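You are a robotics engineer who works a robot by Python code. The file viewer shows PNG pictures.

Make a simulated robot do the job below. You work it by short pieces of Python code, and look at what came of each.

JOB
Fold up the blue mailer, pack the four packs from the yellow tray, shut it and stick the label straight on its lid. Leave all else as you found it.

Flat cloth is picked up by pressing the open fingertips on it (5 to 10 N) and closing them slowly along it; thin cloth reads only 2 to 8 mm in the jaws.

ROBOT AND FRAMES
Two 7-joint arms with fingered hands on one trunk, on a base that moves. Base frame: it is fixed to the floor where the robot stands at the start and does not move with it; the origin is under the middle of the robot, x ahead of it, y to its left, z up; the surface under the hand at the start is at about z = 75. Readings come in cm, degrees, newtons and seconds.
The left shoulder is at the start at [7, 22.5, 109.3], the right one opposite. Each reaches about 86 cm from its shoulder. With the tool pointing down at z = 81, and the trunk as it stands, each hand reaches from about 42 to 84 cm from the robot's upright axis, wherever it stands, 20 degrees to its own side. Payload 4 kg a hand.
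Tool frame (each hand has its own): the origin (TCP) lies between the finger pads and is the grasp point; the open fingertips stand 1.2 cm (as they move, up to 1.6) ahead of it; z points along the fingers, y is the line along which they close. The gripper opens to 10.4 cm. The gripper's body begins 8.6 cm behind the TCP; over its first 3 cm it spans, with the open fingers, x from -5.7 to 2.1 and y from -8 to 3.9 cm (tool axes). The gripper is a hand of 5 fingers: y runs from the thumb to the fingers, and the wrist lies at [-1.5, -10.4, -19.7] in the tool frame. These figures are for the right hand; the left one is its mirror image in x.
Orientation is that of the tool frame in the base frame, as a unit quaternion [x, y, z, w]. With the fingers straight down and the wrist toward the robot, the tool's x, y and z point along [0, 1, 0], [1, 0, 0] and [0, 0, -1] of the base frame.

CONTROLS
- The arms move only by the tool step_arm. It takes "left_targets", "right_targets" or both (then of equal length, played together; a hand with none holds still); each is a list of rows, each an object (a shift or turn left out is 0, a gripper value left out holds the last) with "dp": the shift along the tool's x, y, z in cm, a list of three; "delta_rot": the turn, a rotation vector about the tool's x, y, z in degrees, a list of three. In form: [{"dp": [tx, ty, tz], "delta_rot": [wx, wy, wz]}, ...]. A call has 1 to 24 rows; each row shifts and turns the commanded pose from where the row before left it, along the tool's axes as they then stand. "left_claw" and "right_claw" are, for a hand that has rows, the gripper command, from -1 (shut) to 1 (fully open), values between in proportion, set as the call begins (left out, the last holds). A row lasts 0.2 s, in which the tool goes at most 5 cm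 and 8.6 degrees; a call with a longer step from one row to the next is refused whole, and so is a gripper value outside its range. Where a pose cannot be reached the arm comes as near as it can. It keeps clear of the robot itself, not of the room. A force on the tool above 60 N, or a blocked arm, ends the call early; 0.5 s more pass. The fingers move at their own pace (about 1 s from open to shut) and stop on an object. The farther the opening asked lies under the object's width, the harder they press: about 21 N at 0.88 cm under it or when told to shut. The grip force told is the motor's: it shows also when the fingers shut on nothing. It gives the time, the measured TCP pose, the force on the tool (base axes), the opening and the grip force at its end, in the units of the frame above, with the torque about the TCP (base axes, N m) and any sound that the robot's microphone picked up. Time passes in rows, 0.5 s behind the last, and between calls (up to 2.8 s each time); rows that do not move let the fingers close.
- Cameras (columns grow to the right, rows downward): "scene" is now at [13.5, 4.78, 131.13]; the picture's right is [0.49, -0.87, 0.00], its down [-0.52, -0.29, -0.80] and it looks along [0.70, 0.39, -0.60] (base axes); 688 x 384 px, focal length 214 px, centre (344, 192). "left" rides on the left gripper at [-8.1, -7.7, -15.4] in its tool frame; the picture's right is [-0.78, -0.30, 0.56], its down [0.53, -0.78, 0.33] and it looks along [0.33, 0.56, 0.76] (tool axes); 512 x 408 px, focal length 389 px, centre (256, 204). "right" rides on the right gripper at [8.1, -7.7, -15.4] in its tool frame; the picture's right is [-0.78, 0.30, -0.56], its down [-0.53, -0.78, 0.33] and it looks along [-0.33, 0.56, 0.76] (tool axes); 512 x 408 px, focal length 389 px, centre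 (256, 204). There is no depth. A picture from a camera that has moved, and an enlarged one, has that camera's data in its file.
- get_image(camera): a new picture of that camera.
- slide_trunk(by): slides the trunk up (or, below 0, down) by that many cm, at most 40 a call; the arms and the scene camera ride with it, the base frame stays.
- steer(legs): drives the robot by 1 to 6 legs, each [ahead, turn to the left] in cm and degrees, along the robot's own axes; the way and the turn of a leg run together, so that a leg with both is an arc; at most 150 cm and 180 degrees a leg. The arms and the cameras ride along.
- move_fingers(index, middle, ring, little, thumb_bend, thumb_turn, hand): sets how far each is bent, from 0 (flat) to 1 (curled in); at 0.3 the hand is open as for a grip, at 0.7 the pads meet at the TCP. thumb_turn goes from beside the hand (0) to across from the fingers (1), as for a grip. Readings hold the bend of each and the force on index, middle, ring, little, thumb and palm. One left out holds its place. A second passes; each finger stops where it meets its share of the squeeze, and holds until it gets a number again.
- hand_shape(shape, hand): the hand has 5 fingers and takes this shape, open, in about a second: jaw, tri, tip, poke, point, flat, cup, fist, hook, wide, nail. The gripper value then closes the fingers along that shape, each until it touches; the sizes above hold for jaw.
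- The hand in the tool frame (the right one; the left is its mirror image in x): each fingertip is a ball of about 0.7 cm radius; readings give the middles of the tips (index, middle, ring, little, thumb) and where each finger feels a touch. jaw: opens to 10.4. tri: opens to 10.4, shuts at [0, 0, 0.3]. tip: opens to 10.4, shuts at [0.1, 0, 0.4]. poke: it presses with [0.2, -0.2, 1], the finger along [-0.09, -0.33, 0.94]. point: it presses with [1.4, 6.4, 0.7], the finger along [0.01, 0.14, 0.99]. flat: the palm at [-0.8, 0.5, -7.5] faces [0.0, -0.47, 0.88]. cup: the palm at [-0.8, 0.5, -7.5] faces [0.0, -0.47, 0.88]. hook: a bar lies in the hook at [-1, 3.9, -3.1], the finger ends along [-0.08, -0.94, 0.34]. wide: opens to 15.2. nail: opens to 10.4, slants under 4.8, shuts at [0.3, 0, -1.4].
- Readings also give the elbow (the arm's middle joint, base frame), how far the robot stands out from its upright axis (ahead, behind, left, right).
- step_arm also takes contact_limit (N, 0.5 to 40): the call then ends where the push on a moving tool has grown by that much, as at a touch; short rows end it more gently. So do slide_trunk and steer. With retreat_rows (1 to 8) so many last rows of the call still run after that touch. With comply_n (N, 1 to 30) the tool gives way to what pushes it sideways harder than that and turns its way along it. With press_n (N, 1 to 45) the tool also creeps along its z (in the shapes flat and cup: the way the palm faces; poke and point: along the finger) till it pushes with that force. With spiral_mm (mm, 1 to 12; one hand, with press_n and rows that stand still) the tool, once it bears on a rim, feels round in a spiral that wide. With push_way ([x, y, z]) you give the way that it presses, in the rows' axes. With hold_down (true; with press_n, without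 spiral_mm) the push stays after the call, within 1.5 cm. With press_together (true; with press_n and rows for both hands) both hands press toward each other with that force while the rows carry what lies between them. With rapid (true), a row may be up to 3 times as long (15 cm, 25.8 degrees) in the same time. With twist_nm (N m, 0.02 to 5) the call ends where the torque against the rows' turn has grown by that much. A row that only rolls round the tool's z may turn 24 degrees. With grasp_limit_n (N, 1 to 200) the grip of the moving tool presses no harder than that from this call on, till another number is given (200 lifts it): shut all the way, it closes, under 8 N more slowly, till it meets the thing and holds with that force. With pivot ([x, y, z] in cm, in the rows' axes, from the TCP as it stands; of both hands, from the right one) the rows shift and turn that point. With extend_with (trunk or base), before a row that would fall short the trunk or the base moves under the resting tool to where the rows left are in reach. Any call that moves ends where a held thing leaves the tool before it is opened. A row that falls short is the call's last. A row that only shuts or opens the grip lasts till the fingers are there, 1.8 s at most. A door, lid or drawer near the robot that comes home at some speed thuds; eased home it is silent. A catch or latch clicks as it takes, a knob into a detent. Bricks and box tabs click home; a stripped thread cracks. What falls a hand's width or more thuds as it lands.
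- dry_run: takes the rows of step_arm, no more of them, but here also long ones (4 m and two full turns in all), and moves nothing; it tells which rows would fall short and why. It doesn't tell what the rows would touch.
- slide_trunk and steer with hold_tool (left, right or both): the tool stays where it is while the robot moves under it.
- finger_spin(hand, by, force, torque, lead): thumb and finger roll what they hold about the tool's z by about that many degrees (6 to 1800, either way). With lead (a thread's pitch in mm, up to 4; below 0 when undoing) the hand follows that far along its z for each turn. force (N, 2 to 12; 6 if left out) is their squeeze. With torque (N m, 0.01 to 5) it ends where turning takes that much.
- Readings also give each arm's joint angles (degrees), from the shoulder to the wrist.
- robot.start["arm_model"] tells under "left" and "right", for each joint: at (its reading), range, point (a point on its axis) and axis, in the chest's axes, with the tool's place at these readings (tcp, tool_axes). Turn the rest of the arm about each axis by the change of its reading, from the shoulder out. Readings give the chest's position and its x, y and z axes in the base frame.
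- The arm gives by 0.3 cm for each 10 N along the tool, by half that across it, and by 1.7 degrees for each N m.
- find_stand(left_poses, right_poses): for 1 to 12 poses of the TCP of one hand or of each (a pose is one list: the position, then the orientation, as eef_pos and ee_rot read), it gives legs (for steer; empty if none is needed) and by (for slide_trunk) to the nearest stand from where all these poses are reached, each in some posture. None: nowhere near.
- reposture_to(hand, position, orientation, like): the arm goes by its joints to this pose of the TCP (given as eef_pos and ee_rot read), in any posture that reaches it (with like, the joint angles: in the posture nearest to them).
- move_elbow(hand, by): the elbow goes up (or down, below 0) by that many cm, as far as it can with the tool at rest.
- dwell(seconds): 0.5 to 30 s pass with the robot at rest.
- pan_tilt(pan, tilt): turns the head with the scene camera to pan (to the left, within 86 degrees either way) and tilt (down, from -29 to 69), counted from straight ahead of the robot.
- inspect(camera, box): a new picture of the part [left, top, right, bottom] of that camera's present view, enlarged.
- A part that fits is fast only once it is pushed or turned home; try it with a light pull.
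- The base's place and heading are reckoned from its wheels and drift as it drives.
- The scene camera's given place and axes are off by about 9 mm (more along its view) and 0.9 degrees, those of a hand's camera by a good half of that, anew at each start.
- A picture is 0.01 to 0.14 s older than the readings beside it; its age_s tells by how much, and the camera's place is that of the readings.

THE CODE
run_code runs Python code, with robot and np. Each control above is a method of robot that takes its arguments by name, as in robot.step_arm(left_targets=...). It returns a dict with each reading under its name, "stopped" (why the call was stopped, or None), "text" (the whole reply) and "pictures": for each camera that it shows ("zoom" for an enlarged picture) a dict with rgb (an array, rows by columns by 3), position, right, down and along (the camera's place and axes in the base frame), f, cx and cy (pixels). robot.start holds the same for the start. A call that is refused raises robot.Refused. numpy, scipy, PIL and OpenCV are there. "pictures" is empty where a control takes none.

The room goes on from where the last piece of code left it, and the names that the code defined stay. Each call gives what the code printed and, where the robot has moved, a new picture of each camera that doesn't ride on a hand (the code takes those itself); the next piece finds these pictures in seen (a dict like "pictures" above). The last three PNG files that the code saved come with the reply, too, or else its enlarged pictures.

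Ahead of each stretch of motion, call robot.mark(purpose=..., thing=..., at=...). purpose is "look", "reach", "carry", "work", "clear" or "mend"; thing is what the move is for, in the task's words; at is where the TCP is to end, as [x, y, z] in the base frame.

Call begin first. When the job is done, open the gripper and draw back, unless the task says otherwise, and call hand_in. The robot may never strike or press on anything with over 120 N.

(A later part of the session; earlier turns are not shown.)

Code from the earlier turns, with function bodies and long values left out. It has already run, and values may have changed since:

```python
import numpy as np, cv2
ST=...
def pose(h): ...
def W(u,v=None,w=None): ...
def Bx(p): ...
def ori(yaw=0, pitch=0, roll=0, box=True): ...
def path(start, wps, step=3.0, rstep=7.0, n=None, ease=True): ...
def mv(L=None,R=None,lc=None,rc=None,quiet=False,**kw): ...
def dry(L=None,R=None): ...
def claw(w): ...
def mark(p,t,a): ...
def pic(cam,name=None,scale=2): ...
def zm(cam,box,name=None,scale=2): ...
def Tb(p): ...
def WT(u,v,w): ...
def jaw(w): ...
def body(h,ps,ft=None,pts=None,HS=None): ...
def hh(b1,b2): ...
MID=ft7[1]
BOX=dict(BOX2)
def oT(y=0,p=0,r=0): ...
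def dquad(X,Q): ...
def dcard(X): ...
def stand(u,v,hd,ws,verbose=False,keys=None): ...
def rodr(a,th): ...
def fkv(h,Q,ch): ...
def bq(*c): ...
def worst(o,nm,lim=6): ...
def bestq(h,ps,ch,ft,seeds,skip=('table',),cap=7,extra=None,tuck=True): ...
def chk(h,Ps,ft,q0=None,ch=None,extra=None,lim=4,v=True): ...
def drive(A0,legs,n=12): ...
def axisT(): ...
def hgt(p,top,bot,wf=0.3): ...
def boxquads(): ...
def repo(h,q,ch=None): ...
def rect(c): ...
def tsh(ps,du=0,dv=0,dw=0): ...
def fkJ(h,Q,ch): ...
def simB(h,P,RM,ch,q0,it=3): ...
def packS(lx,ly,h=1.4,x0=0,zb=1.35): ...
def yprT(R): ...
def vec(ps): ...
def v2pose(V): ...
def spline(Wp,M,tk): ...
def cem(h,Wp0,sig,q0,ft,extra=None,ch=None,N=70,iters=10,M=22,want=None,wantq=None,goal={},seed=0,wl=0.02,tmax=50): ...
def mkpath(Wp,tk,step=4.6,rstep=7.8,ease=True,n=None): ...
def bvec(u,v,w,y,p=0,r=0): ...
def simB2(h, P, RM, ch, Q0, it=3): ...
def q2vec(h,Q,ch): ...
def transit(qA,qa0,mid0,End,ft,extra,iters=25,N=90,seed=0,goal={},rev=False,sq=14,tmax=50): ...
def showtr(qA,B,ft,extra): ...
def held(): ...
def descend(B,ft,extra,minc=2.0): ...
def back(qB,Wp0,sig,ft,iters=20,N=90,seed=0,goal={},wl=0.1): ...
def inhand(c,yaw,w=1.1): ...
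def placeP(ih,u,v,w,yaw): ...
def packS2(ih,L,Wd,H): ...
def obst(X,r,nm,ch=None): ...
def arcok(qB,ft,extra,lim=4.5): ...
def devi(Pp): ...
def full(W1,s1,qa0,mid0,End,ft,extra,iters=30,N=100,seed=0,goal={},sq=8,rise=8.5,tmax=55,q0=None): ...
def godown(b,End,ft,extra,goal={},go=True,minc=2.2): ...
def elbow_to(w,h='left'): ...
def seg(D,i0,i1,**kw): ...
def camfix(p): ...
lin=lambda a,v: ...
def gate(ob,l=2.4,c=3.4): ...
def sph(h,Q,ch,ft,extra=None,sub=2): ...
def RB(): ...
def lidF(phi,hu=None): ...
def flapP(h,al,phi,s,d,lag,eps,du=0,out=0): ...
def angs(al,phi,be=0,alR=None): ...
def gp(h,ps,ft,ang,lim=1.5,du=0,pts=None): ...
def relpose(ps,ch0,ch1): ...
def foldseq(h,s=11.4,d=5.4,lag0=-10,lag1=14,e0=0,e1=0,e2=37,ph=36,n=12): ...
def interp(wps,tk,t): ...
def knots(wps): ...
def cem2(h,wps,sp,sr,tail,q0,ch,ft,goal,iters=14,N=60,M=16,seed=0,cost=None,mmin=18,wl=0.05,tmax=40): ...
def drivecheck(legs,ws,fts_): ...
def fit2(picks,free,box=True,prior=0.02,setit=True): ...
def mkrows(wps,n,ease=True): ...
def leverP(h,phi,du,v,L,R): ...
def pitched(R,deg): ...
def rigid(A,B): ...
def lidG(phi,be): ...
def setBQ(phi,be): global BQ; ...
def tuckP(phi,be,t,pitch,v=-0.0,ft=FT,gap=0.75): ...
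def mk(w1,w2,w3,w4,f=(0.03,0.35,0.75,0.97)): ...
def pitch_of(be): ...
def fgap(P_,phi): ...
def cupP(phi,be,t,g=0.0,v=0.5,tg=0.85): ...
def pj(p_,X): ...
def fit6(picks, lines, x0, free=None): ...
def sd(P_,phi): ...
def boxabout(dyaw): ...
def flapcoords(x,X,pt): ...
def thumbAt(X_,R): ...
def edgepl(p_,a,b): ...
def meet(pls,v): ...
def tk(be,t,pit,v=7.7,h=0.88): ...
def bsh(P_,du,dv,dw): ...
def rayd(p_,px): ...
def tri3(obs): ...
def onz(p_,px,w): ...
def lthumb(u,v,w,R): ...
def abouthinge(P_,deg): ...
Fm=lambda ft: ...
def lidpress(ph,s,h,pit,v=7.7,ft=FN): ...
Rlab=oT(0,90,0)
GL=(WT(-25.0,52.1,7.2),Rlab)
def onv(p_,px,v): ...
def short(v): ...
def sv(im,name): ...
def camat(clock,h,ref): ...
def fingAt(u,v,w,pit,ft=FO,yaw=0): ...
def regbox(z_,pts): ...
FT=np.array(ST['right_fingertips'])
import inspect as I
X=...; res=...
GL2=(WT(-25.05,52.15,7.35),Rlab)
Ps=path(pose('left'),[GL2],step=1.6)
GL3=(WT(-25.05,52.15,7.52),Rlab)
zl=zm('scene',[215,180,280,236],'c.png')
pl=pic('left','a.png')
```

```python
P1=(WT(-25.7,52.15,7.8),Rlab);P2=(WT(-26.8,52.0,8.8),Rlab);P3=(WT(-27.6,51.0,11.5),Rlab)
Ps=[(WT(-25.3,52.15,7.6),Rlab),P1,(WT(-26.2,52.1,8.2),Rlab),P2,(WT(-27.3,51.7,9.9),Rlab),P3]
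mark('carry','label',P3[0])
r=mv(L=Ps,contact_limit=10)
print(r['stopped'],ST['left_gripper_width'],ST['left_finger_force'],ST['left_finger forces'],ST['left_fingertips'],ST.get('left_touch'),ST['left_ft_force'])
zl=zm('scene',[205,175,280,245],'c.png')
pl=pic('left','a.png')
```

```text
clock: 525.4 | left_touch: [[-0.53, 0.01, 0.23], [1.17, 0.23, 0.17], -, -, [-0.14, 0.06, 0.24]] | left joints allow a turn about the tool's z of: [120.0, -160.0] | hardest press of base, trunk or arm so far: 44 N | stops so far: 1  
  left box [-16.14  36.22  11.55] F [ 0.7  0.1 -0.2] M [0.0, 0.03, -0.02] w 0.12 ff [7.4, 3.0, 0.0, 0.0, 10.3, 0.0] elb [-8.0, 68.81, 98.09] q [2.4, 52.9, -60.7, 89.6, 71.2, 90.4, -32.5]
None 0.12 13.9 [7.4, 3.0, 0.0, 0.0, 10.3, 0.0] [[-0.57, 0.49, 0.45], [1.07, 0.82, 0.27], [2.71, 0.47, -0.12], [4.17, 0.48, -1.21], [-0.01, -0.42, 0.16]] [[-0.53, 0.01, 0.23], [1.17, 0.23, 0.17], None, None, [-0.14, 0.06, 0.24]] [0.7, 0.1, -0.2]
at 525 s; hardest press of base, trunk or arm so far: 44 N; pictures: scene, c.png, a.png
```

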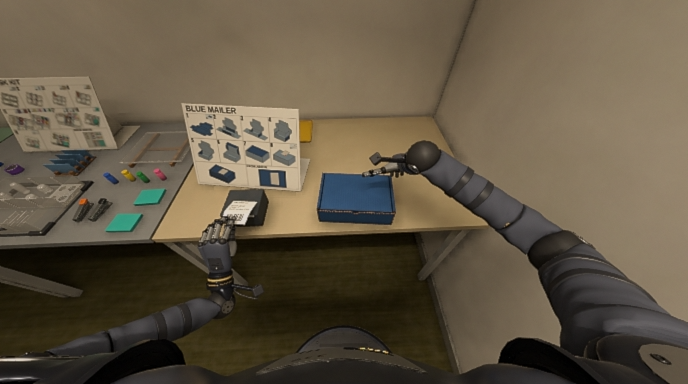

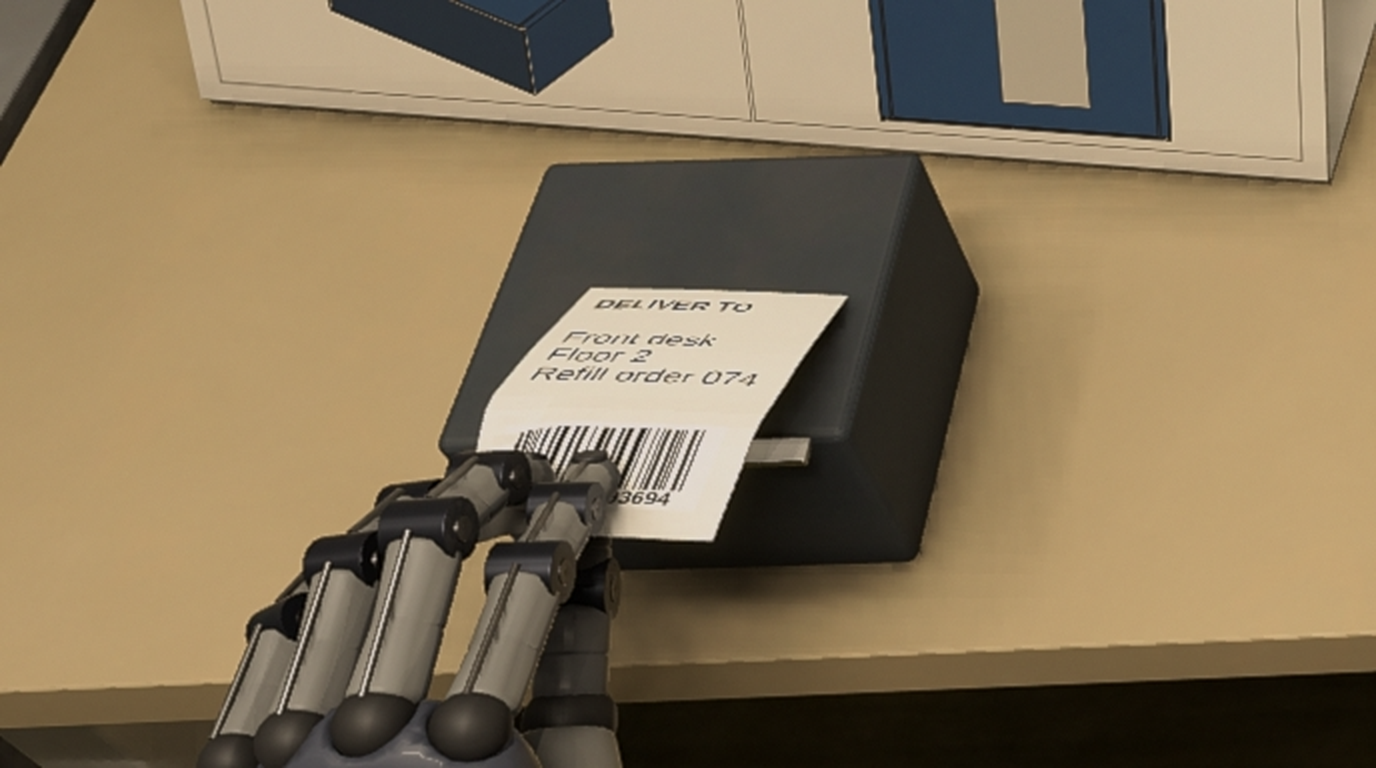

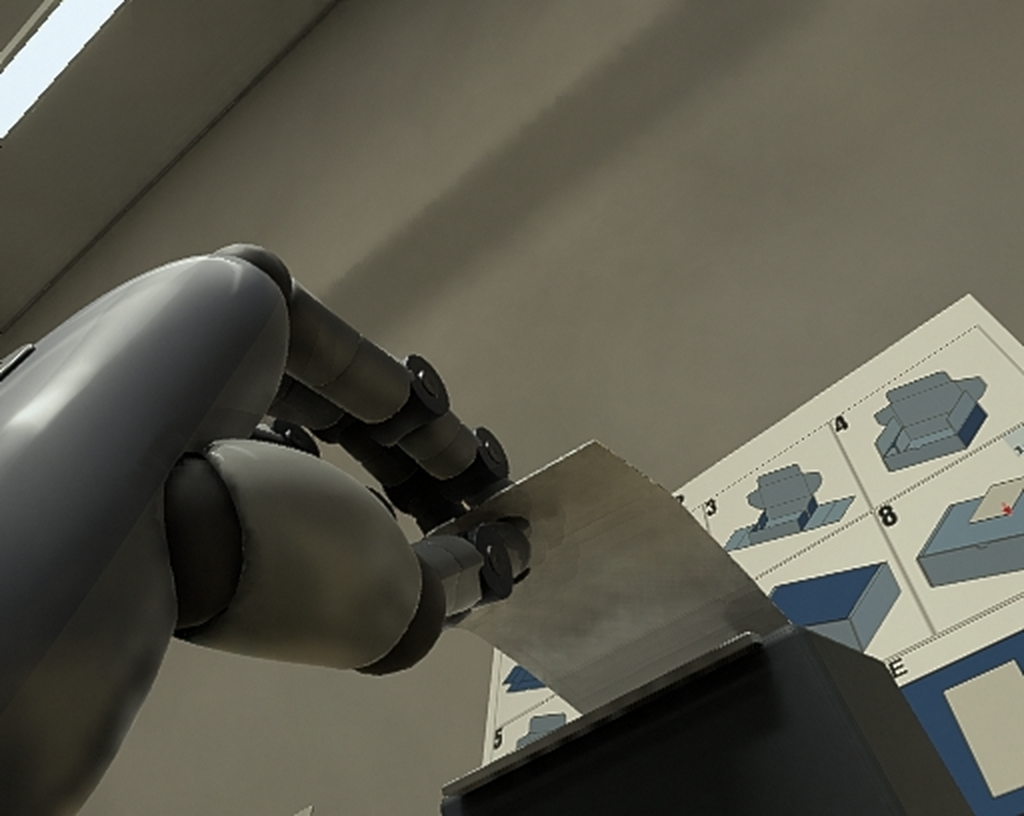

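```python
zl=zm('scene',[218,195,262,228],'c.png')
zc=zm('left',[200,200,420,380],'a.png')
print(zl['rgb'].shape,zc['rgb'].shape)
print(np.round(Tb(pose('left')[0]),2))
```

```text
(384, 688, 3) (408, 512, 3)
[-27.54  50.94  11.55]
at 525 s; hardest press of base, trunk or arm so far: 44 N; pictures: c.png, a.png
```

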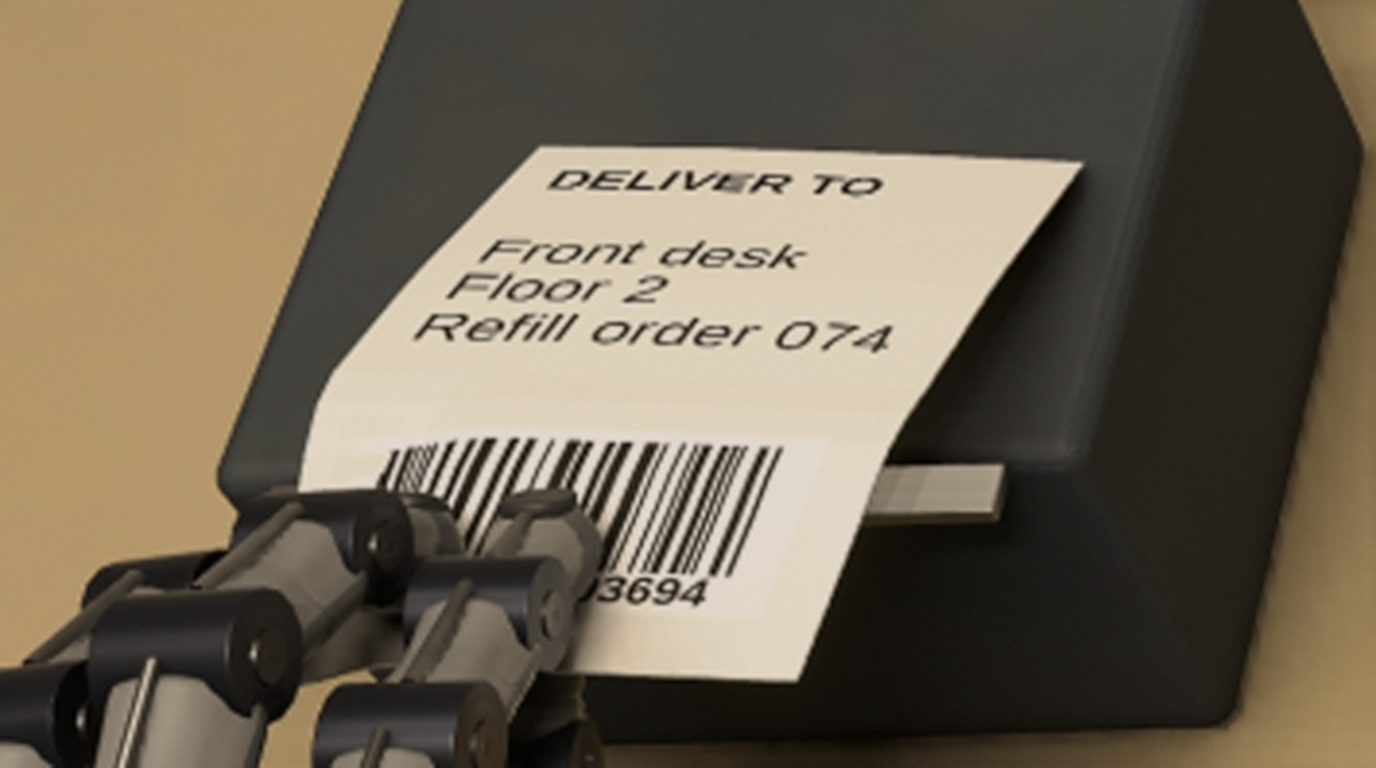

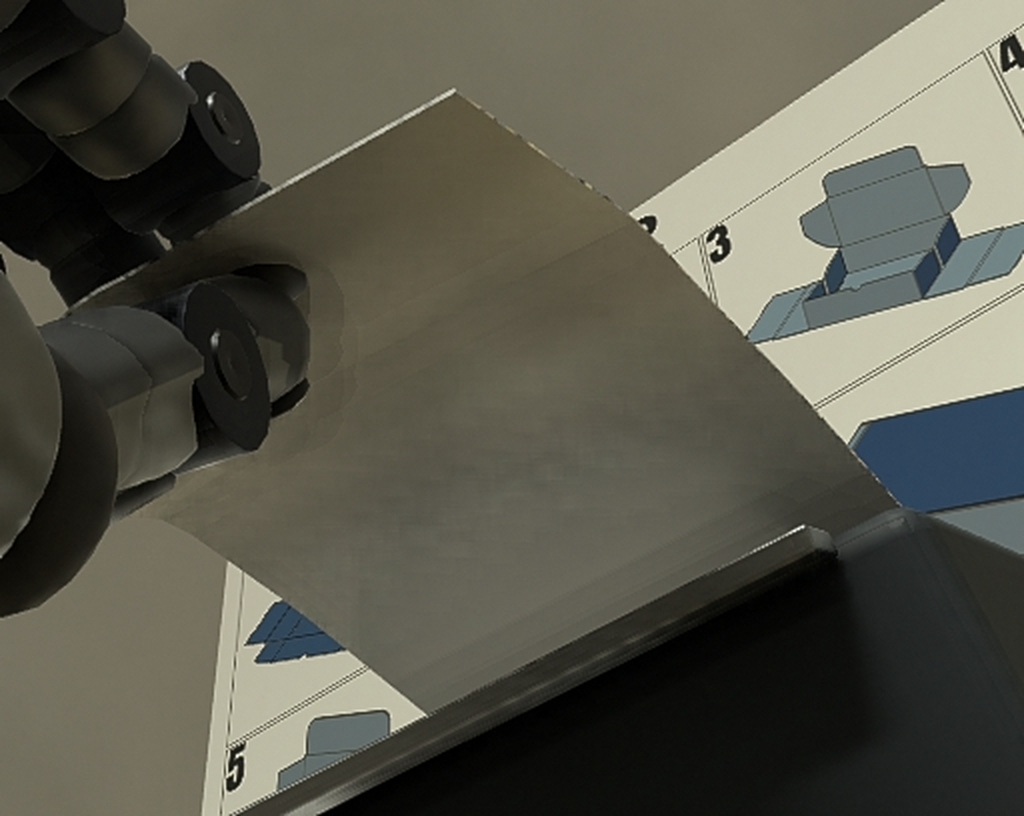

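```python
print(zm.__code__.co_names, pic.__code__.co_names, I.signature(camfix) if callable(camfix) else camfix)
print(pj(zl,WT(-25,50,11)))
from scipy.optimize import least_squares
from scipy.spatial.transform import Rotation as Rot
LW,LL=7.67,11.55
def labpts(x,P):
    # x: near-edge centre in tool frame (3), rotvec deg (3), a1,a2 droop deg; returns 4x2x3 (row k, [right,left]) in base
    Rl=Rot.from_rotvec(np.radians(x[3:6])); s=LL/3
    c=np.zeros(3); out=[]; ang=0
    for k in range(4):
        out.append([c+np.array([-LW/2,0,0]),c+np.array([LW/2,0,0])])
        if k in (1,2): ang+=np.radians(x[5+k])
        c=c+s*np.array([0,-np.sin(ang),np.cos(ang)])
    A=np.array(out).reshape(-1,3)
    A=P[0]+P[1].apply(Rl.apply(A)+x[:3])
    return A.reshape(4,2,3)
def segd(q,poly):
    best=1e9
    for a,b in zip(poly[:-1],poly[1:]):
        t=np.clip(np.dot(q-a,b-a)/np.dot(b-a,b-a),0,1); d=q-(a+t*(b-a)); n=np.linalg.norm(d)
        if n<abs(best): best=n*np.sign((b-a)[0]*d[1]-(b-a)[1]*d[0] or 1)
    return best
def fitlab(P,pts,edges,x0):
    def f(x):
        A=labpts(x,P); r=[]
        for cam,px,(k,s),wt in pts: r+=list(wt*(np.array(pj(cam,A[k,s]))-px))
        for cam,px,which,wt in edges:
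            poly={'R':A[:,0],'L':A[:,1],'N':A[0],'F':A[3]}[which]
            r.append(wt*segd(np.array(px,float),[np.array(pj(cam,a)) for a in poly]))
        r+=list(0.02*(x-x0))
        return np.array(r)
    s=least_squares(f,x0); return s.x,s.fun
Pl=pose('left')
pts=[(zl,(800,682),(0,0),1),(zl,(1085,162),(3,0),1),(zl,(540,146),(3,1),1),(zl,(897,437),(1,0),.3),(zl,(318,392),(1,1),.3),(zc,(456,90),(0,0),.5)]
edges=[(zl,(990,296),'R',1),(zl,(440,250),'L',1),(zl,(301,480),'L',1),(zl,(600,676),'N',1),(zc,(250,205),'N',.5),(zc,(570,170),'R',.5),(zc,(760,350),'R',.5),(zc,(890,497),'R',.5),(zc,(240,567),'L',.5),(zc,(420,708),'L',.5)]
x0=np.array([0,0,-0.9,0,0,0,30,0.])
xl,res=fitlab(Pl,pts,edges,x0); print(np.round(xl,2)); print(np.round(res[:-8],1))
print(np.round([[Tb(a) for a in row] for row in labpts(xl,Pl)],2))
```

```text
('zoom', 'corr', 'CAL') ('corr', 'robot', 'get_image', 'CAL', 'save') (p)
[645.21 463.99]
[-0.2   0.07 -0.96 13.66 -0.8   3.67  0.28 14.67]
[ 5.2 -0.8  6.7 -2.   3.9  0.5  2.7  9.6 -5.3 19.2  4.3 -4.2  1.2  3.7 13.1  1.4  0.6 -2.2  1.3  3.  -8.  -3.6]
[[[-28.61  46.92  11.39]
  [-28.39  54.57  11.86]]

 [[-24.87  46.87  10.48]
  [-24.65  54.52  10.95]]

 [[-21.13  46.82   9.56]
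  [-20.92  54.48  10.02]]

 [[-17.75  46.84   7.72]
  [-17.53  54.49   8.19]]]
at 525 s; hardest press of base, trunk or arm so far: 44 N; pictures: none, as the robot has not moved
```

```python
zk=zm('scene',[240,158,304,194],'b.png')
FTL=np.array(ST['left_fingertips'])
def Lp(u,v,w,pit,yaw=0,roll=0): return (W(u,v,w),ori(yaw,pit,roll))
PRE=Lp(-4.6,-1.9,15.0,88)
FIN=Lp(-5.0,-1.9,10.9,75)
Pl=pose('left')
Ls=path(Pl,[(WT(-27.0,47.5,14.6),Rlab),(WT(-25.5,36,16.0),oT(-2,90,0)),(WT(-22.5,22,15.8),oT(-4,89,0)),PRE],step=4.0)
print(len(Ls)); dry(L=Ls)
dry(L=Ls+path(PRE,[FIN],step=2))
RH=fingAt(4.3,-2.7,9.2,0,ft=FT)
for a,b in ((PRE,pose('right')),(FIN,RH)):
    print(hh(body('left',a,FTL),body('right',b,FT)))
b=body('left',FIN,FTL); print(type(b),len(b)); print(b[:3] if not isinstance(b,dict) else list(b.items())[:3])
```

```text
13
dry: every row is in reach
dry: every row is in reach
('middle', 'thumb', 1.9)
('middle', 'thenar', 3.4)
<class 'tuple'> 3
(array([[33.22, 16.56, 90.29],
       [33.84, 16.57, 90.11],
       [34.46, 16.57, 89.92],
       [35.07, 16.58, 89.74],
       [35.69, 16.58, 89.56],
       [36.3 , 16.59, 89.37],
       [36.92, 16.59, 89.19],
       [37.54, 16.6 , 89.01],
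       [37.54, 16.6 , 89.01],
       [38.  , 16.6 , 88.66],
       [38.46, 16.61, 88.32],
       [38.92, 16.61, 87.98],
       [39.38, 16.62, 87.63],
       [39.38, 16.62, 87.63],
       [39.67, 16.62, 87.26],
       [39.96, 16.62, 86.89],
       [40.26, 16.62, 86.52],
       [40.55, 16.63, 86.14],
       [32.43, 16.36, 89.47],
       [31.7 , 16.44, 88.75],
       [30.97, 16.52, 88.03],
       [30.23, 16.61, 87.3 ],
       [29.5 , 16.69, 86.58],
       [28.77, 16.77, 85.86],
       [28.03, 16.85, 85.14],
       [27.3 , 16.93, 84.42],
       [32.89, 18.31, 91.  ],
       [33.5 , 18.31, 90.89],
       [34.12, 18.31, 90.79],
       [34.73, 18.3 , 90.68],
       [35.35, 18.3 , 90.57],
       [35.97, 18.3 , 90.47],
       [36.58, 18.3 , 90.36],
       [37.2 , 18.29, 90.25],
       [37.81, 18.29, 90.15],
       [37.81, 18.29, 90.15],
       [38.19, 18.29, 89.79],
       [38.57, 18.29, 89.44],
       [38.95, 18.28, 89.08],
       [39.33, 18.28, 88.72],
       [39.71, 18.28, 88.37],
       [39.71, 18.28, 88.37],
       [39.9 , 18.28, 87.9 ],
       [40.08, 18.27, 87.44],
       [40.27, 18.27, 86.97],
       [40.45, 18.27, 86.51],
       [32.1 , 18.31, 90.18],
       [31.41, 18.28, 89.35],
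       [30.73, 18.24, 88.53],
       [30.04, 18.21, 87.71],
       [29.35, 18.18, 86.89],
       [28.67, 18.15, 86.07],
       [27.98, 18.12, 85.24],
       [27.3 , 18.08, 84.42],
       [32.9 , 20.01, 90.68],
       [33.49, 20.  , 90.57],
       [34.07, 20.  , 90.45],
       [34.66, 19.99, 90.33],
       [35.25, 19.98, 90.21],
       [35.84, 19.98, 90.1 ],
       [36.43, 19.97, 89.98],
       [37.02, 19.97, 89.86],
       [37.61, 19.96, 89.74],
       [37.61, 19.96, 89.74],
       [38.03, 19.95, 89.32],
       [38.46, 19.94, 88.9 ],
       [38.88, 19.94, 88.48],
       [39.31, 19.93, 88.06],
       [39.31, 19.93, 88.06],
       [39.48, 19.92, 87.61],
       [39.64, 19.92, 87.16],
       [39.81, 19.91, 86.72],
       [39.98, 19.91, 86.27],
       [32.11, 20.01, 89.86],
       [31.42, 19.9 , 89.08],
       [30.73, 19.79, 88.31],
       [30.04, 19.68, 87.53],
       [29.35, 19.57, 86.75],
       [28.67, 19.46, 85.98],
       [27.98, 19.34, 85.2 ],
       [27.29, 19.23, 84.42],
       [32.49, 21.56, 89.96],
       [33.1 , 21.54, 89.8 ],
       [33.71, 21.53, 89.63],
       [34.32, 21.51, 89.47],
       [34.94, 21.49, 89.3 ],
       [35.55, 21.48, 89.14],
       [36.16, 21.46, 88.97],
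       [36.16, 21.46, 88.97],
       [36.55, 21.45, 88.7 ],
       [36.94, 21.43, 88.44],
       [37.34, 21.42, 88.17],
       [37.73, 21.41, 87.91],
       [37.73, 21.41, 87.91],
       [38.03, 21.4 , 87.57],
       [38.32, 21.38, 87.23],
       [38.62, 21.37, 86.9 ],
       [38.92, 21.36, 86.56],
       [31.7 , 21.56, 89.14],
       [30.96, 21.36, 88.35],
       [30.23, 21.16, 87.57],
       [29.49, 20.97, 86.78],
       [28.76, 20.77, 85.99],
       [28.02, 20.58, 85.21],
       [27.28, 20.38, 84.42],
       [31.44, 17.15, 85.46],
       [32.26, 17.16, 85.2 ],
       [33.08, 17.16, 84.93],
       [34.3 , 17.16, 84.54],
       [35.12, 17.17, 84.27],
       [35.12, 17.17, 84.27],
       [35.68, 17.17, 84.22],
       [36.24, 17.17, 84.17],
       [36.79, 17.17, 84.11],
       [37.35, 17.18, 84.06],
       [37.91, 17.18, 84.01],
       [37.91, 17.18, 84.01],
       [38.33, 17.18, 84.27],
       [38.76, 17.18, 84.54],
       [39.18, 17.18, 84.81],
       [39.61, 17.18, 85.07],
       [40.03, 17.19, 85.34],
       [23.77, 18.62, 82.88],
       [21.02, 18.6 , 81.86],
       [18.26, 18.59, 80.84],
       [22.11,  8.61, 81.89],
       [21.89,  8.51, 81.85],
       [21.81, 16.11, 82.06],
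       [21.77, 15.25, 82.02],
       [21.73, 14.39, 81.97],
       [21.69, 13.54, 81.92],
       [21.65, 12.68, 81.87],
       [21.62, 11.82, 81.83],
       [21.58, 10.96, 81.78],
       [21.54, 10.11, 81.73]]), array([0.95, 0.94, 0.92, 0.91, 0.89, 0.88, 0.86, 0.85, 0.85, 0.82, 0.8 , 0.78, 0.75, 0.72, 0.71, 0.7 , 0.69, 0.68, 1.4 , 1.46, 1.51, 1.57, 1.63, 1.69, 1.74,
       1.8 , 0.95, 0.94, 0.92, 0.91, 0.9 , 0.89, 0.88, 0.86, 0.85, 0.85, 0.83, 0.81, 0.79, 0.77, 0.75, 0.72, 0.71, 0.7 , 0.69, 0.68, 1.4 , 1.46, 1.51, 1.57,
       1.63, 1.69, 1.74, 1.8 , 0.95, 0.94, 0.92, 0.91, 0.9 , 0.89, 0.88, 0.86, 0.85, 0.85, 0.82, 0.8 , 0.78, 0.75, 0.72, 0.71, 0.7 , 0.69, 0.68, 1.4 , 1.46,
       1.51, 1.57, 1.63, 1.69, 1.74, 1.8 , 0.95, 0.93, 0.92, 0.9 , 0.88, 0.87, 0.85, 0.85, 0.82, 0.8 , 0.78, 0.75, 0.72, 0.71, 0.7 , 0.69, 0.68, 1.4 , 1.47,
       1.53, 1.6 , 1.67, 1.73, 1.8 , 1.4 , 1.5 , 1.6 , 1.4 , 1.1 , 0.95, 0.93, 0.91, 0.89, 0.87, 0.85, 0.8 , 0.79, 0.78, 0.77, 0.76, 0.75, 3.4 , 3.65, 3.9 ,
       2.2 , 2.2 , 1.1 , 1.1 , 1.1 , 1.1 , 1.1 , 1.1 , 1.1 , 1.1 ]), array(['index', 'index', 'index', 'index', 'index', 'index', 'index', 'index', 'index', 'index', 'index', 'index', 'index', 'index', 'index', 'index', 'index',
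       'index', 'palm', 'palm', 'palm', 'palm', 'palm', 'palm', 'palm', 'palm', 'middle', 'middle', 'middle', 'middle', 'middle', 'middle', 'middle', 'middle',
       'middle', 'middle', 'middle', 'middle', 'middle', 'middle', 'middle', 'middle', 'middle', 'middle', 'middle', 'middle', 'palm', 'palm', 'palm', 'palm',
       'palm', 'palm', 'palm', 'palm', 'ring', 'ring', 'ring', 'ring', 'ring', 'ring', 'ring', 'ring', 'ring', 'ring', 'ring', 'ring', 'ring', 'ring', 'ring',
       'ring', 'ring', 'ring', 'ring', 'palm', 'palm', 'palm', 'palm', 'palm', 'palm', 'palm', 'palm', 'little', 'little', 'little', 'little', 'little',
       'little', 'little', 'little', 'little', 'little', 'little', 'little', 'little', 'little', 'little', 'little', 'little', 'palm', 'palm', 'palm', 'palm',
       'palm', 'palm', 'palm', 'thenar', 'thenar', 'thenar', 'thumb', 'thumb', 'thumb', 'thumb', 'thumb', 'thumb', 'thumb', 'thumb', 'thumb', 'thumb', 'thumb',
       'thumb', 'thumb', 'thumb', 'wrist', 'wrist', 'wrist', 'cam', 'cam', 'cam', 'cam', 'cam', 'cam', 'cam', 'cam', 'cam', 'cam'], dtype='<U6'))
at 525 s; hardest press of base, trunk or arm so far: 44 N; pictures: scene, b.png
```

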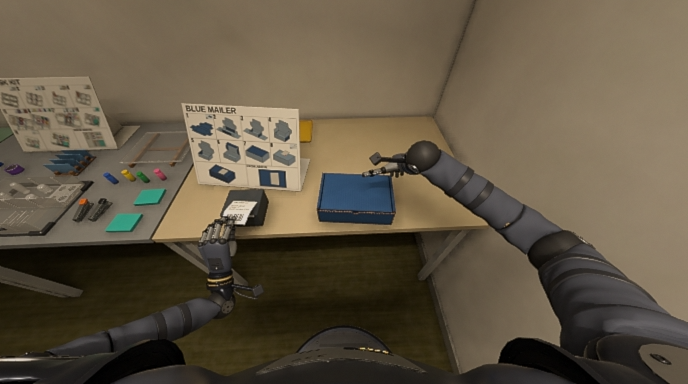

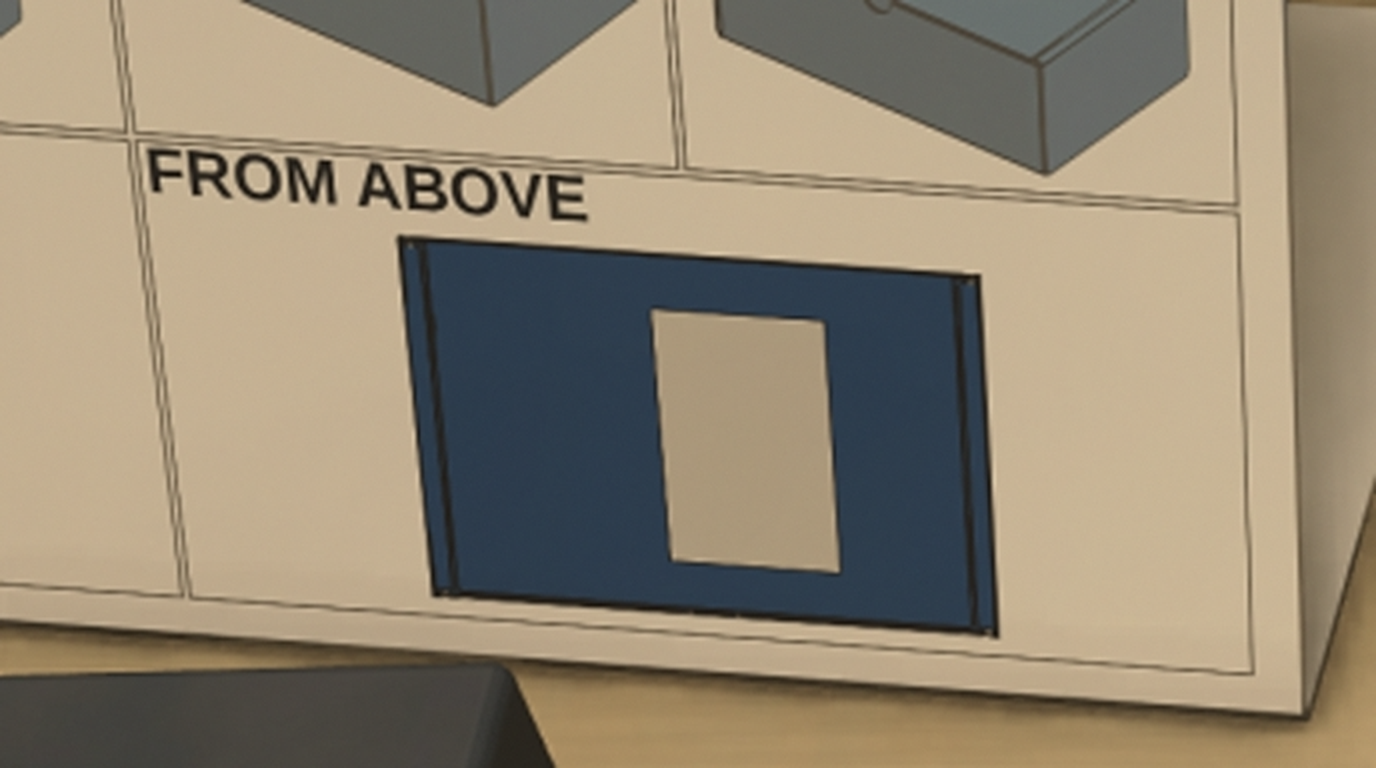

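```python
import cv2
H=cv2.getPerspectiveTransform(np.float32([(399,236),(980,275),(998,635),(434,596)]),np.float32([(8.3,12.66),(8.3,-12.66),(-8.3,-12.66),(-8.3,12.66)]))
print(np.round(cv2.perspectiveTransform(np.float32([[(651,309),(825,321),(840,574),(671,560)]]),H),2))
PRE=Lp(-6.2,-1.9,15.0,89)
Ls=path(pose('left'),[(WT(-27.2,48.0,14.6),Rlab),(WT(-26.0,36,16.0),oT(-2,90,0)),(WT(-24.0,22,15.7),oT(-4,90,0)),PRE],step=3.6)
bR=body('right',pose('right'),FT)
cl=[hh(body('left',a,FTL),bR)[2] for a in Ls]; print(cl)
if min(cl)>1.5 and dry(L=Ls):
    mark('carry','label',PRE[0])
    r=mv(L=Ls)
    print(r['stopped'],ST['left_gripper_width'],ST['left_finger forces'],ST.get('left_touch'))
    zl=zm('scene',[305,165,405,230],'c.png')
    pl=pic('left','a.png')
```

```text
[[[ 5.77  1.85]
  [ 5.75 -5.77]
  [-5.92 -5.73]
  [-5.81  1.82]]]
[37.9, 35.8, 32.9, 29.5, 26.0, 22.7, 19.4, 16.2, 13.1, 10.0, 7.2, 4.8, 3.6, 2.9]
dry: every row is in reach
clock: 528.6 | left_touch: [[-0.44, 0.1, 0.3], [1.1, 0.2, 0.21], -, -, [-0.14, 0.06, 0.26]] | left joints allow a turn about the tool's z of: [70.0, -30.0] | hardest press of base, trunk or arm so far: 44 N | stops so far: 1  
  left box [-6.08 -1.88 14.77] F [-0.5 -0.4 -0.1] M [-0.02, 0.0, -0.04] w 0.14 ff [7.3, 2.7, 0.1, 0.0, 9.5, 0.1] elb [3.45, 43.76, 88.51] q [19.7, 3.2, -69.1, 71.6, 66.7, 75.1, -61.0]
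None 0.14 [7.3, 2.7, 0.1, 0.0, 9.5, 0.1] [[-0.44, 0.1, 0.3], [1.1, 0.2, 0.21], None, None, [-0.14, 0.06, 0.26]]
at 529 s; hardest press of base, trunk or arm so far: 44 N; pictures: scene, c.png, a.png
```

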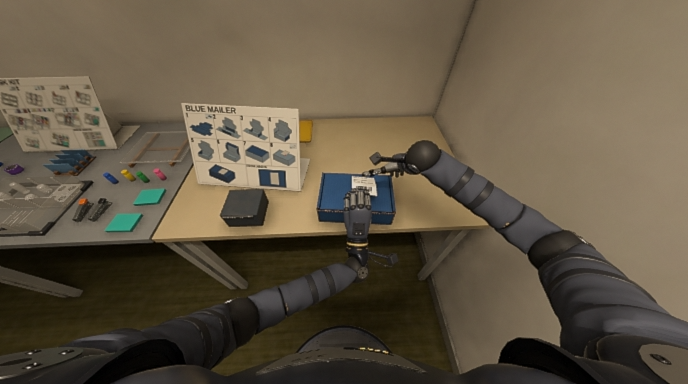

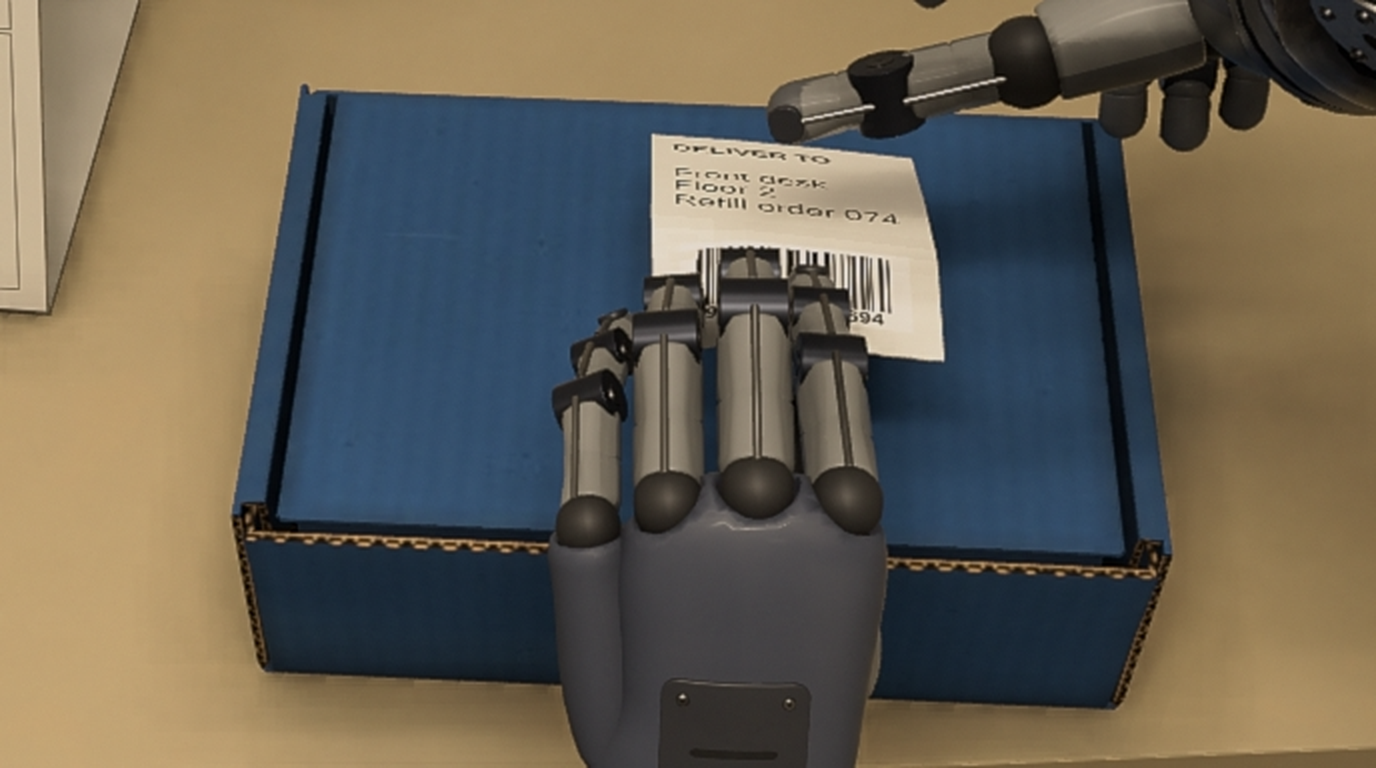

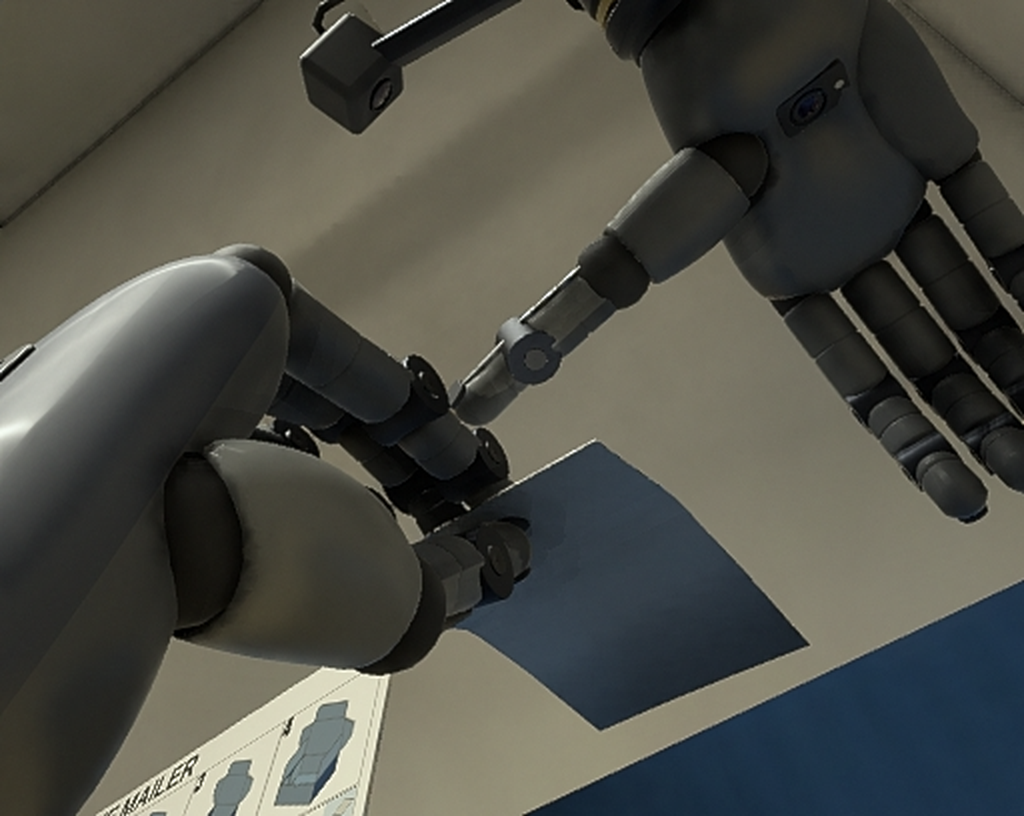

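```python
z2=zm('scene',[338,170,392,200],'c.png')
zc=zm('left',[210,200,430,380],'a.png')
pr=pic('right','b.png')
for nm,a,b in (('FL',(651,134),(603,730)),('FR',(911,158),(809,645)),('NR',(945,361),(594,440)),('H1R',(934,250),(674,495))):
    X,e=tri3([(zl,a),(pl,b)]); print(nm,np.round(Bx(X),2),e)
Pl=pose('left'); print(np.round(Bx(Pl[0]),2), np.round((ori(0,90,0).inv()*Pl[1]).as_rotvec(degrees=True),2))
```

```text
FL [ 3.83  1.64 11.45] [0.11, 0.11]
FR [ 3.59 -5.89 11.02] [0.02, 0.02]
NR [-7.06 -5.9  14.81] [0.02, 0.02]
H1R [-3.   -5.89 14.48] [0.04, 0.04]
[-6.08 -1.88 14.77] [0.92 0.41 0.  ]
at 529 s; hardest press of base, trunk or arm so far: 44 N; pictures: c.png, a.png, b.png
```

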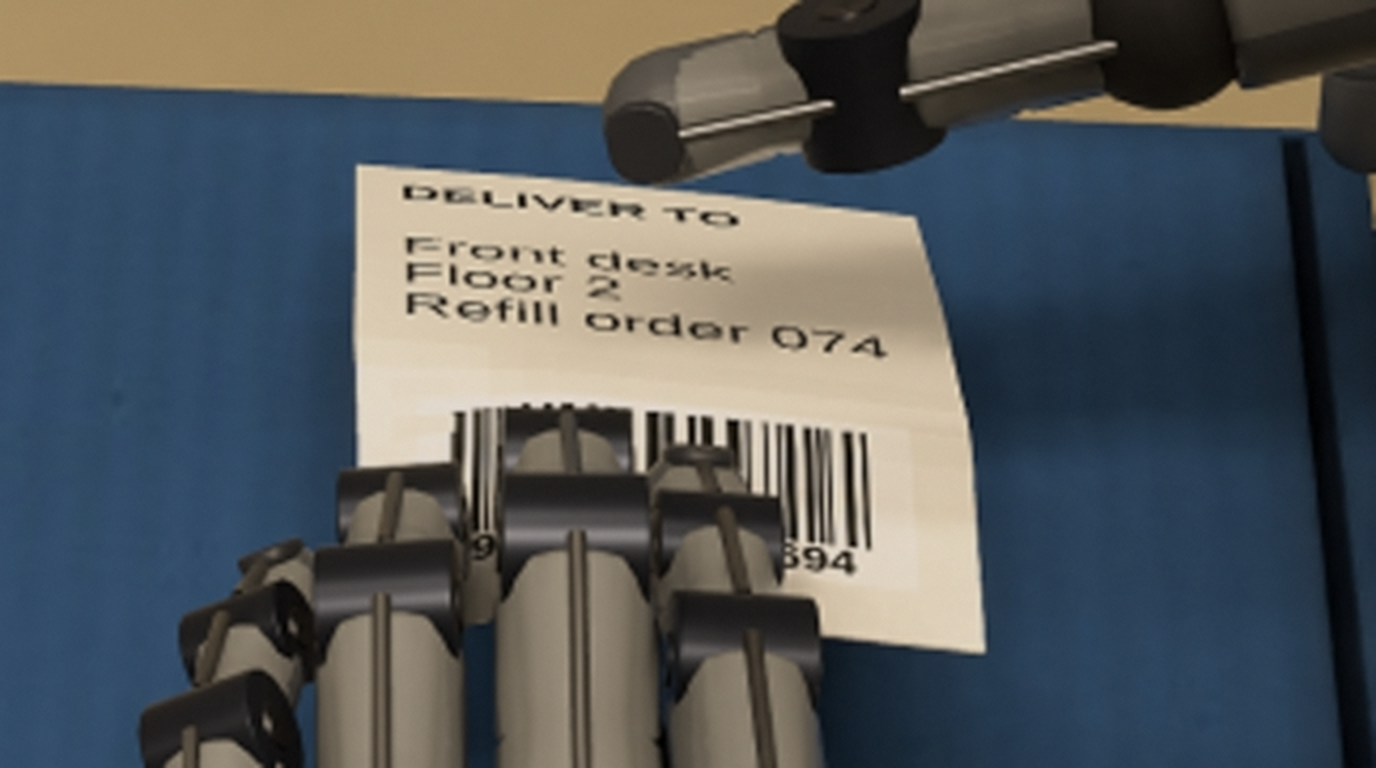

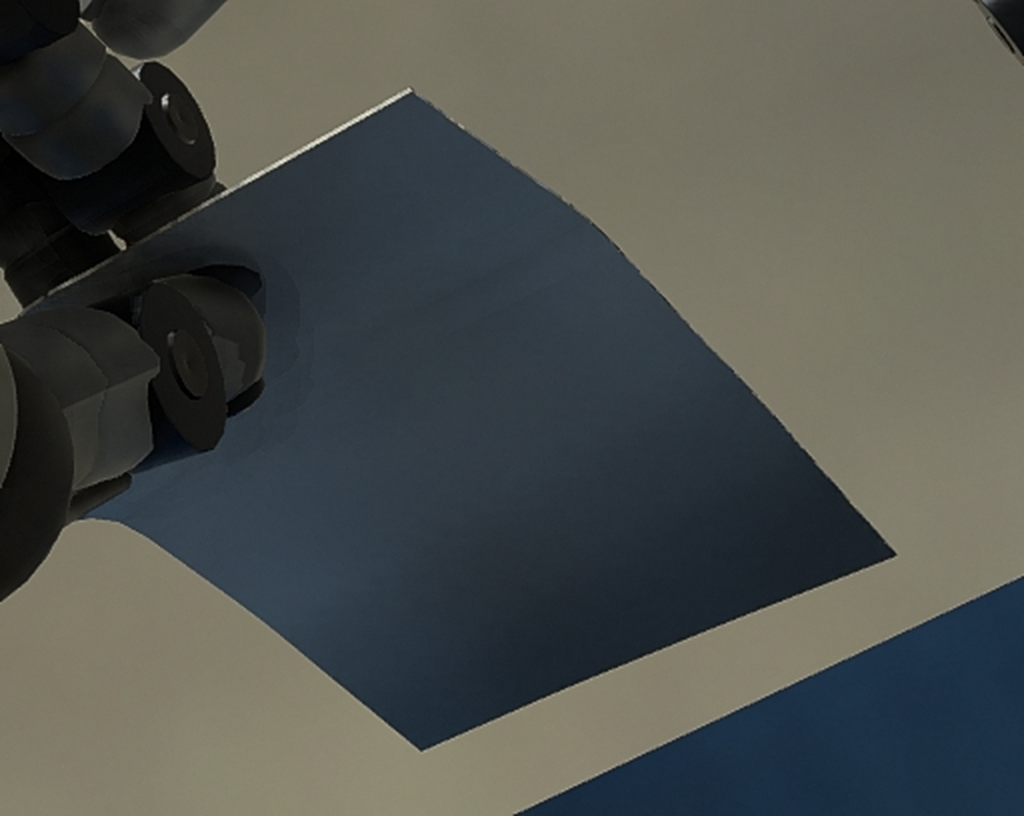

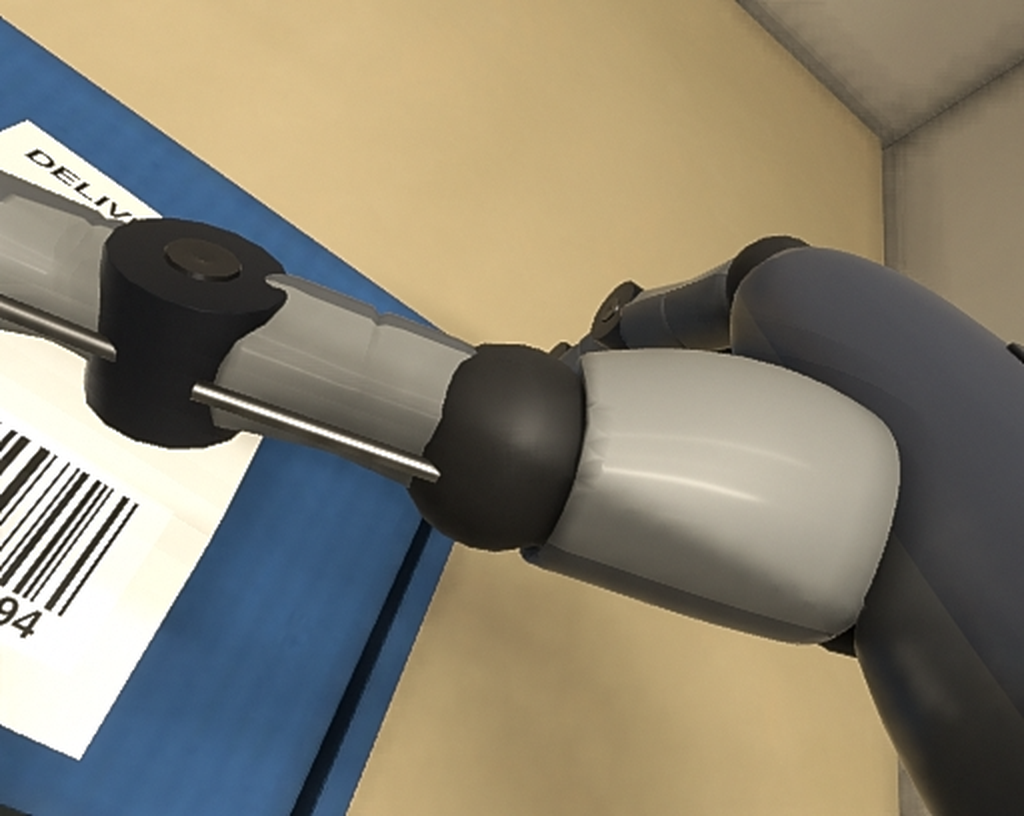

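```python
obs={'FL':[(z2,(356,164)),(zc,(421,750)),(pr,(27,120))],'FR':[(z2,(917,215)),(zc,(897,554))],'NR':[(z2,(986,655)),(zc,(412,88)),(pr,(79,760))]}
C={}
for k,o in obs.items():
    X,e=tri3(o); C[k]=Bx(X); print(k,np.round(C[k],2),e)
ew=C['FL']-C['FR']; print('width',np.linalg.norm(ew),'yaw',np.degrees(np.arctan2(-ew[0],ew[1])),'roll',np.degrees(np.arcsin(ew[2]/np.linalg.norm(ew))))
el=C['FR']-C['NR']; print(el)
# far-edge direction from the planes of three cameras, and the lid's back edge the same way
def nrm(cam,a,b):
    n=edgepl(cam,a,b); return n
print(edgepl(z2,(356,164),(917,215)))
def boxdist(P,ft):
    pts,rad,nm=body('left',P,ft); B=np.array([Bx(p) for p in pts])
    lid=np.where(B[:,0]>-8.2,B[:,2]-(8.08+0.034*B[:,0]),99)-rad
    du=np.maximum(0,np.maximum(-8.9-B[:,0],B[:,0]+8.3)); dw=np.maximum(0,B[:,2]-8.5)
    wall=np.hypot(du,dw)-rad
    tab=np.array([Tb(p) for p in pts]); t=np.hypot(np.maximum(0,-25.3-tab[:,0]),np.maximum(0,tab[:,2]))-rad
    return round(lid.min(),2),round(wall.min(),2),round(t.min(),2)
FTL=np.array(ST['left_fingertips'])
for pit in (85,80,75,70,65,60):
    print(pit,[(w,boxdist(Lp(-4.6,-1.9,w,pit),FTL)) for w in (10.6,11.2,11.8)])
```

```text
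FL [ 3.75  1.66 11.48] [0.05, 0.05, 0.01]
FR [ 3.59 -5.93 11.03] [0.02, 0.02]
NR [-6.97 -5.9  14.8 ] [0.08, 0.06, 0.09]
width 7.601770251389243 yaw -1.189392393996268 roll 3.3622244033426716
[10.55 -0.03 -3.77]
(array([-0.72,  0.05, -0.69]), np.float64(-10.52350828016441))
85 [(10.6, (np.float64(-0.26), np.float64(-0.93), np.float64(7.06))), (11.2, (np.float64(0.34), np.float64(-0.59), np.float64(7.62))), (11.8, (np.float64(0.94), np.float64(-0.01), np.float64(7.94)))]
80 [(10.6, (np.float64(0.05), np.float64(-0.66), np.float64(7.54))), (11.2, (np.float64(0.65), np.float64(-0.15), np.float64(8.14))), (11.8, (np.float64(1.25), np.float64(0.42), np.float64(8.74)))]
75 [(10.6, (np.float64(0.23), np.float64(-0.33), np.float64(8.03))), (11.2, (np.float64(0.83), np.float64(0.27), np.float64(8.63))), (11.8, (np.float64(1.43), np.float64(0.86), np.float64(9.23)))]
70 [(10.6, (np.float64(0.42), np.float64(0.0), np.float64(8.27))), (11.2, (np.float64(1.02), np.float64(0.58), np.float64(8.87))), (11.8, (np.float64(1.62), np.float64(1.17), np.float64(9.47)))]
65 [(10.6, (np.float64(0.62), np.float64(0.26), np.float64(8.46))), (11.2, (np.float64(1.22), np.float64(0.84), np.float64(9.06))), (11.8, (np.float64(1.82), np.float64(1.44), np.float64(9.66)))]
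60 [(10.6, (np.float64(0.83), np.float64(0.53), np.float64(8.67))), (11.2, (np.float64(1.43), np.float64(1.1), np.float64(9.27))), (11.8, (np.float64(2.03), np.float64(1.66), np.float64(9.87)))]
at 529 s; hardest press of base, trunk or arm so far: 44 N; pictures: none, as the robot has not moved
```

```python
Pl=pose('left')
RB=Rot.from_euler('z',BOX['yaw'],degrees=True)
ewb=RB.apply(ew/np.linalg.norm(ew)); vb=RB.apply([0,1,0])
ax=np.cross(ewb,vb); Rc=Rot.from_rotvec(ax/np.linalg.norm(ax)*np.arcsin(np.linalg.norm(ax)))
Rsq=Rc*Pl[1]   # label's width axis along the box's v, pitch 89
print(np.round((ori(0,89,0).inv()*Rsq).as_rotvec(degrees=True),2))
farc_t=Pl[1].inv().apply(W(*((C['FL']+C['FR'])/2))-Pl[0]); print('far centre in tool',np.round(farc_t,2))
def LabP(u,w,pit,vt=-1.95):
    R=Rot.from_rotvec(vb*np.radians(89-pit))*Rsq
    off=RB.inv().apply(R.apply(farc_t))
    return (W(u,vt-off[1],w),R)
TCH=LabP(-3.4,13.3,80); MID=LabP(-4.0,12.2,75); FIN=LabP(-4.4,11.25,70)
for P in (TCH,MID,FIN): print(np.round(Bx(P[0]),2),np.round(Bx(P[0]+P[1].apply(farc_t)),2),boxdist(P,FTL))
Ls=path(Pl,[LabP(-4.3,14.4,84),TCH,MID,FIN],step=1.0,rstep=3)
print(len(Ls),[hh(body('left',a,FTL),bR)[2] for a in Ls])
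for P in Ls: print(np.round(Bx(P[0]),2),np.round(Bx(P[0]+P[1].apply(farc_t)),2))
dry(L=Ls)
```

```text
Traceback (most recent call last):
  File "code379", line 6, in <module>
    print(np.round((ori(0,89,0).inv()*Rsq).as_rotvec(degrees=True),2))
                    ~~~^^^^^^^^
TypeError: 'scipy.spatial.transform._rotation.Rotation' object is not callable
at 529 s; hardest press of base, trunk or arm so far: 44 N; pictures: none, as the robot has not moved
```

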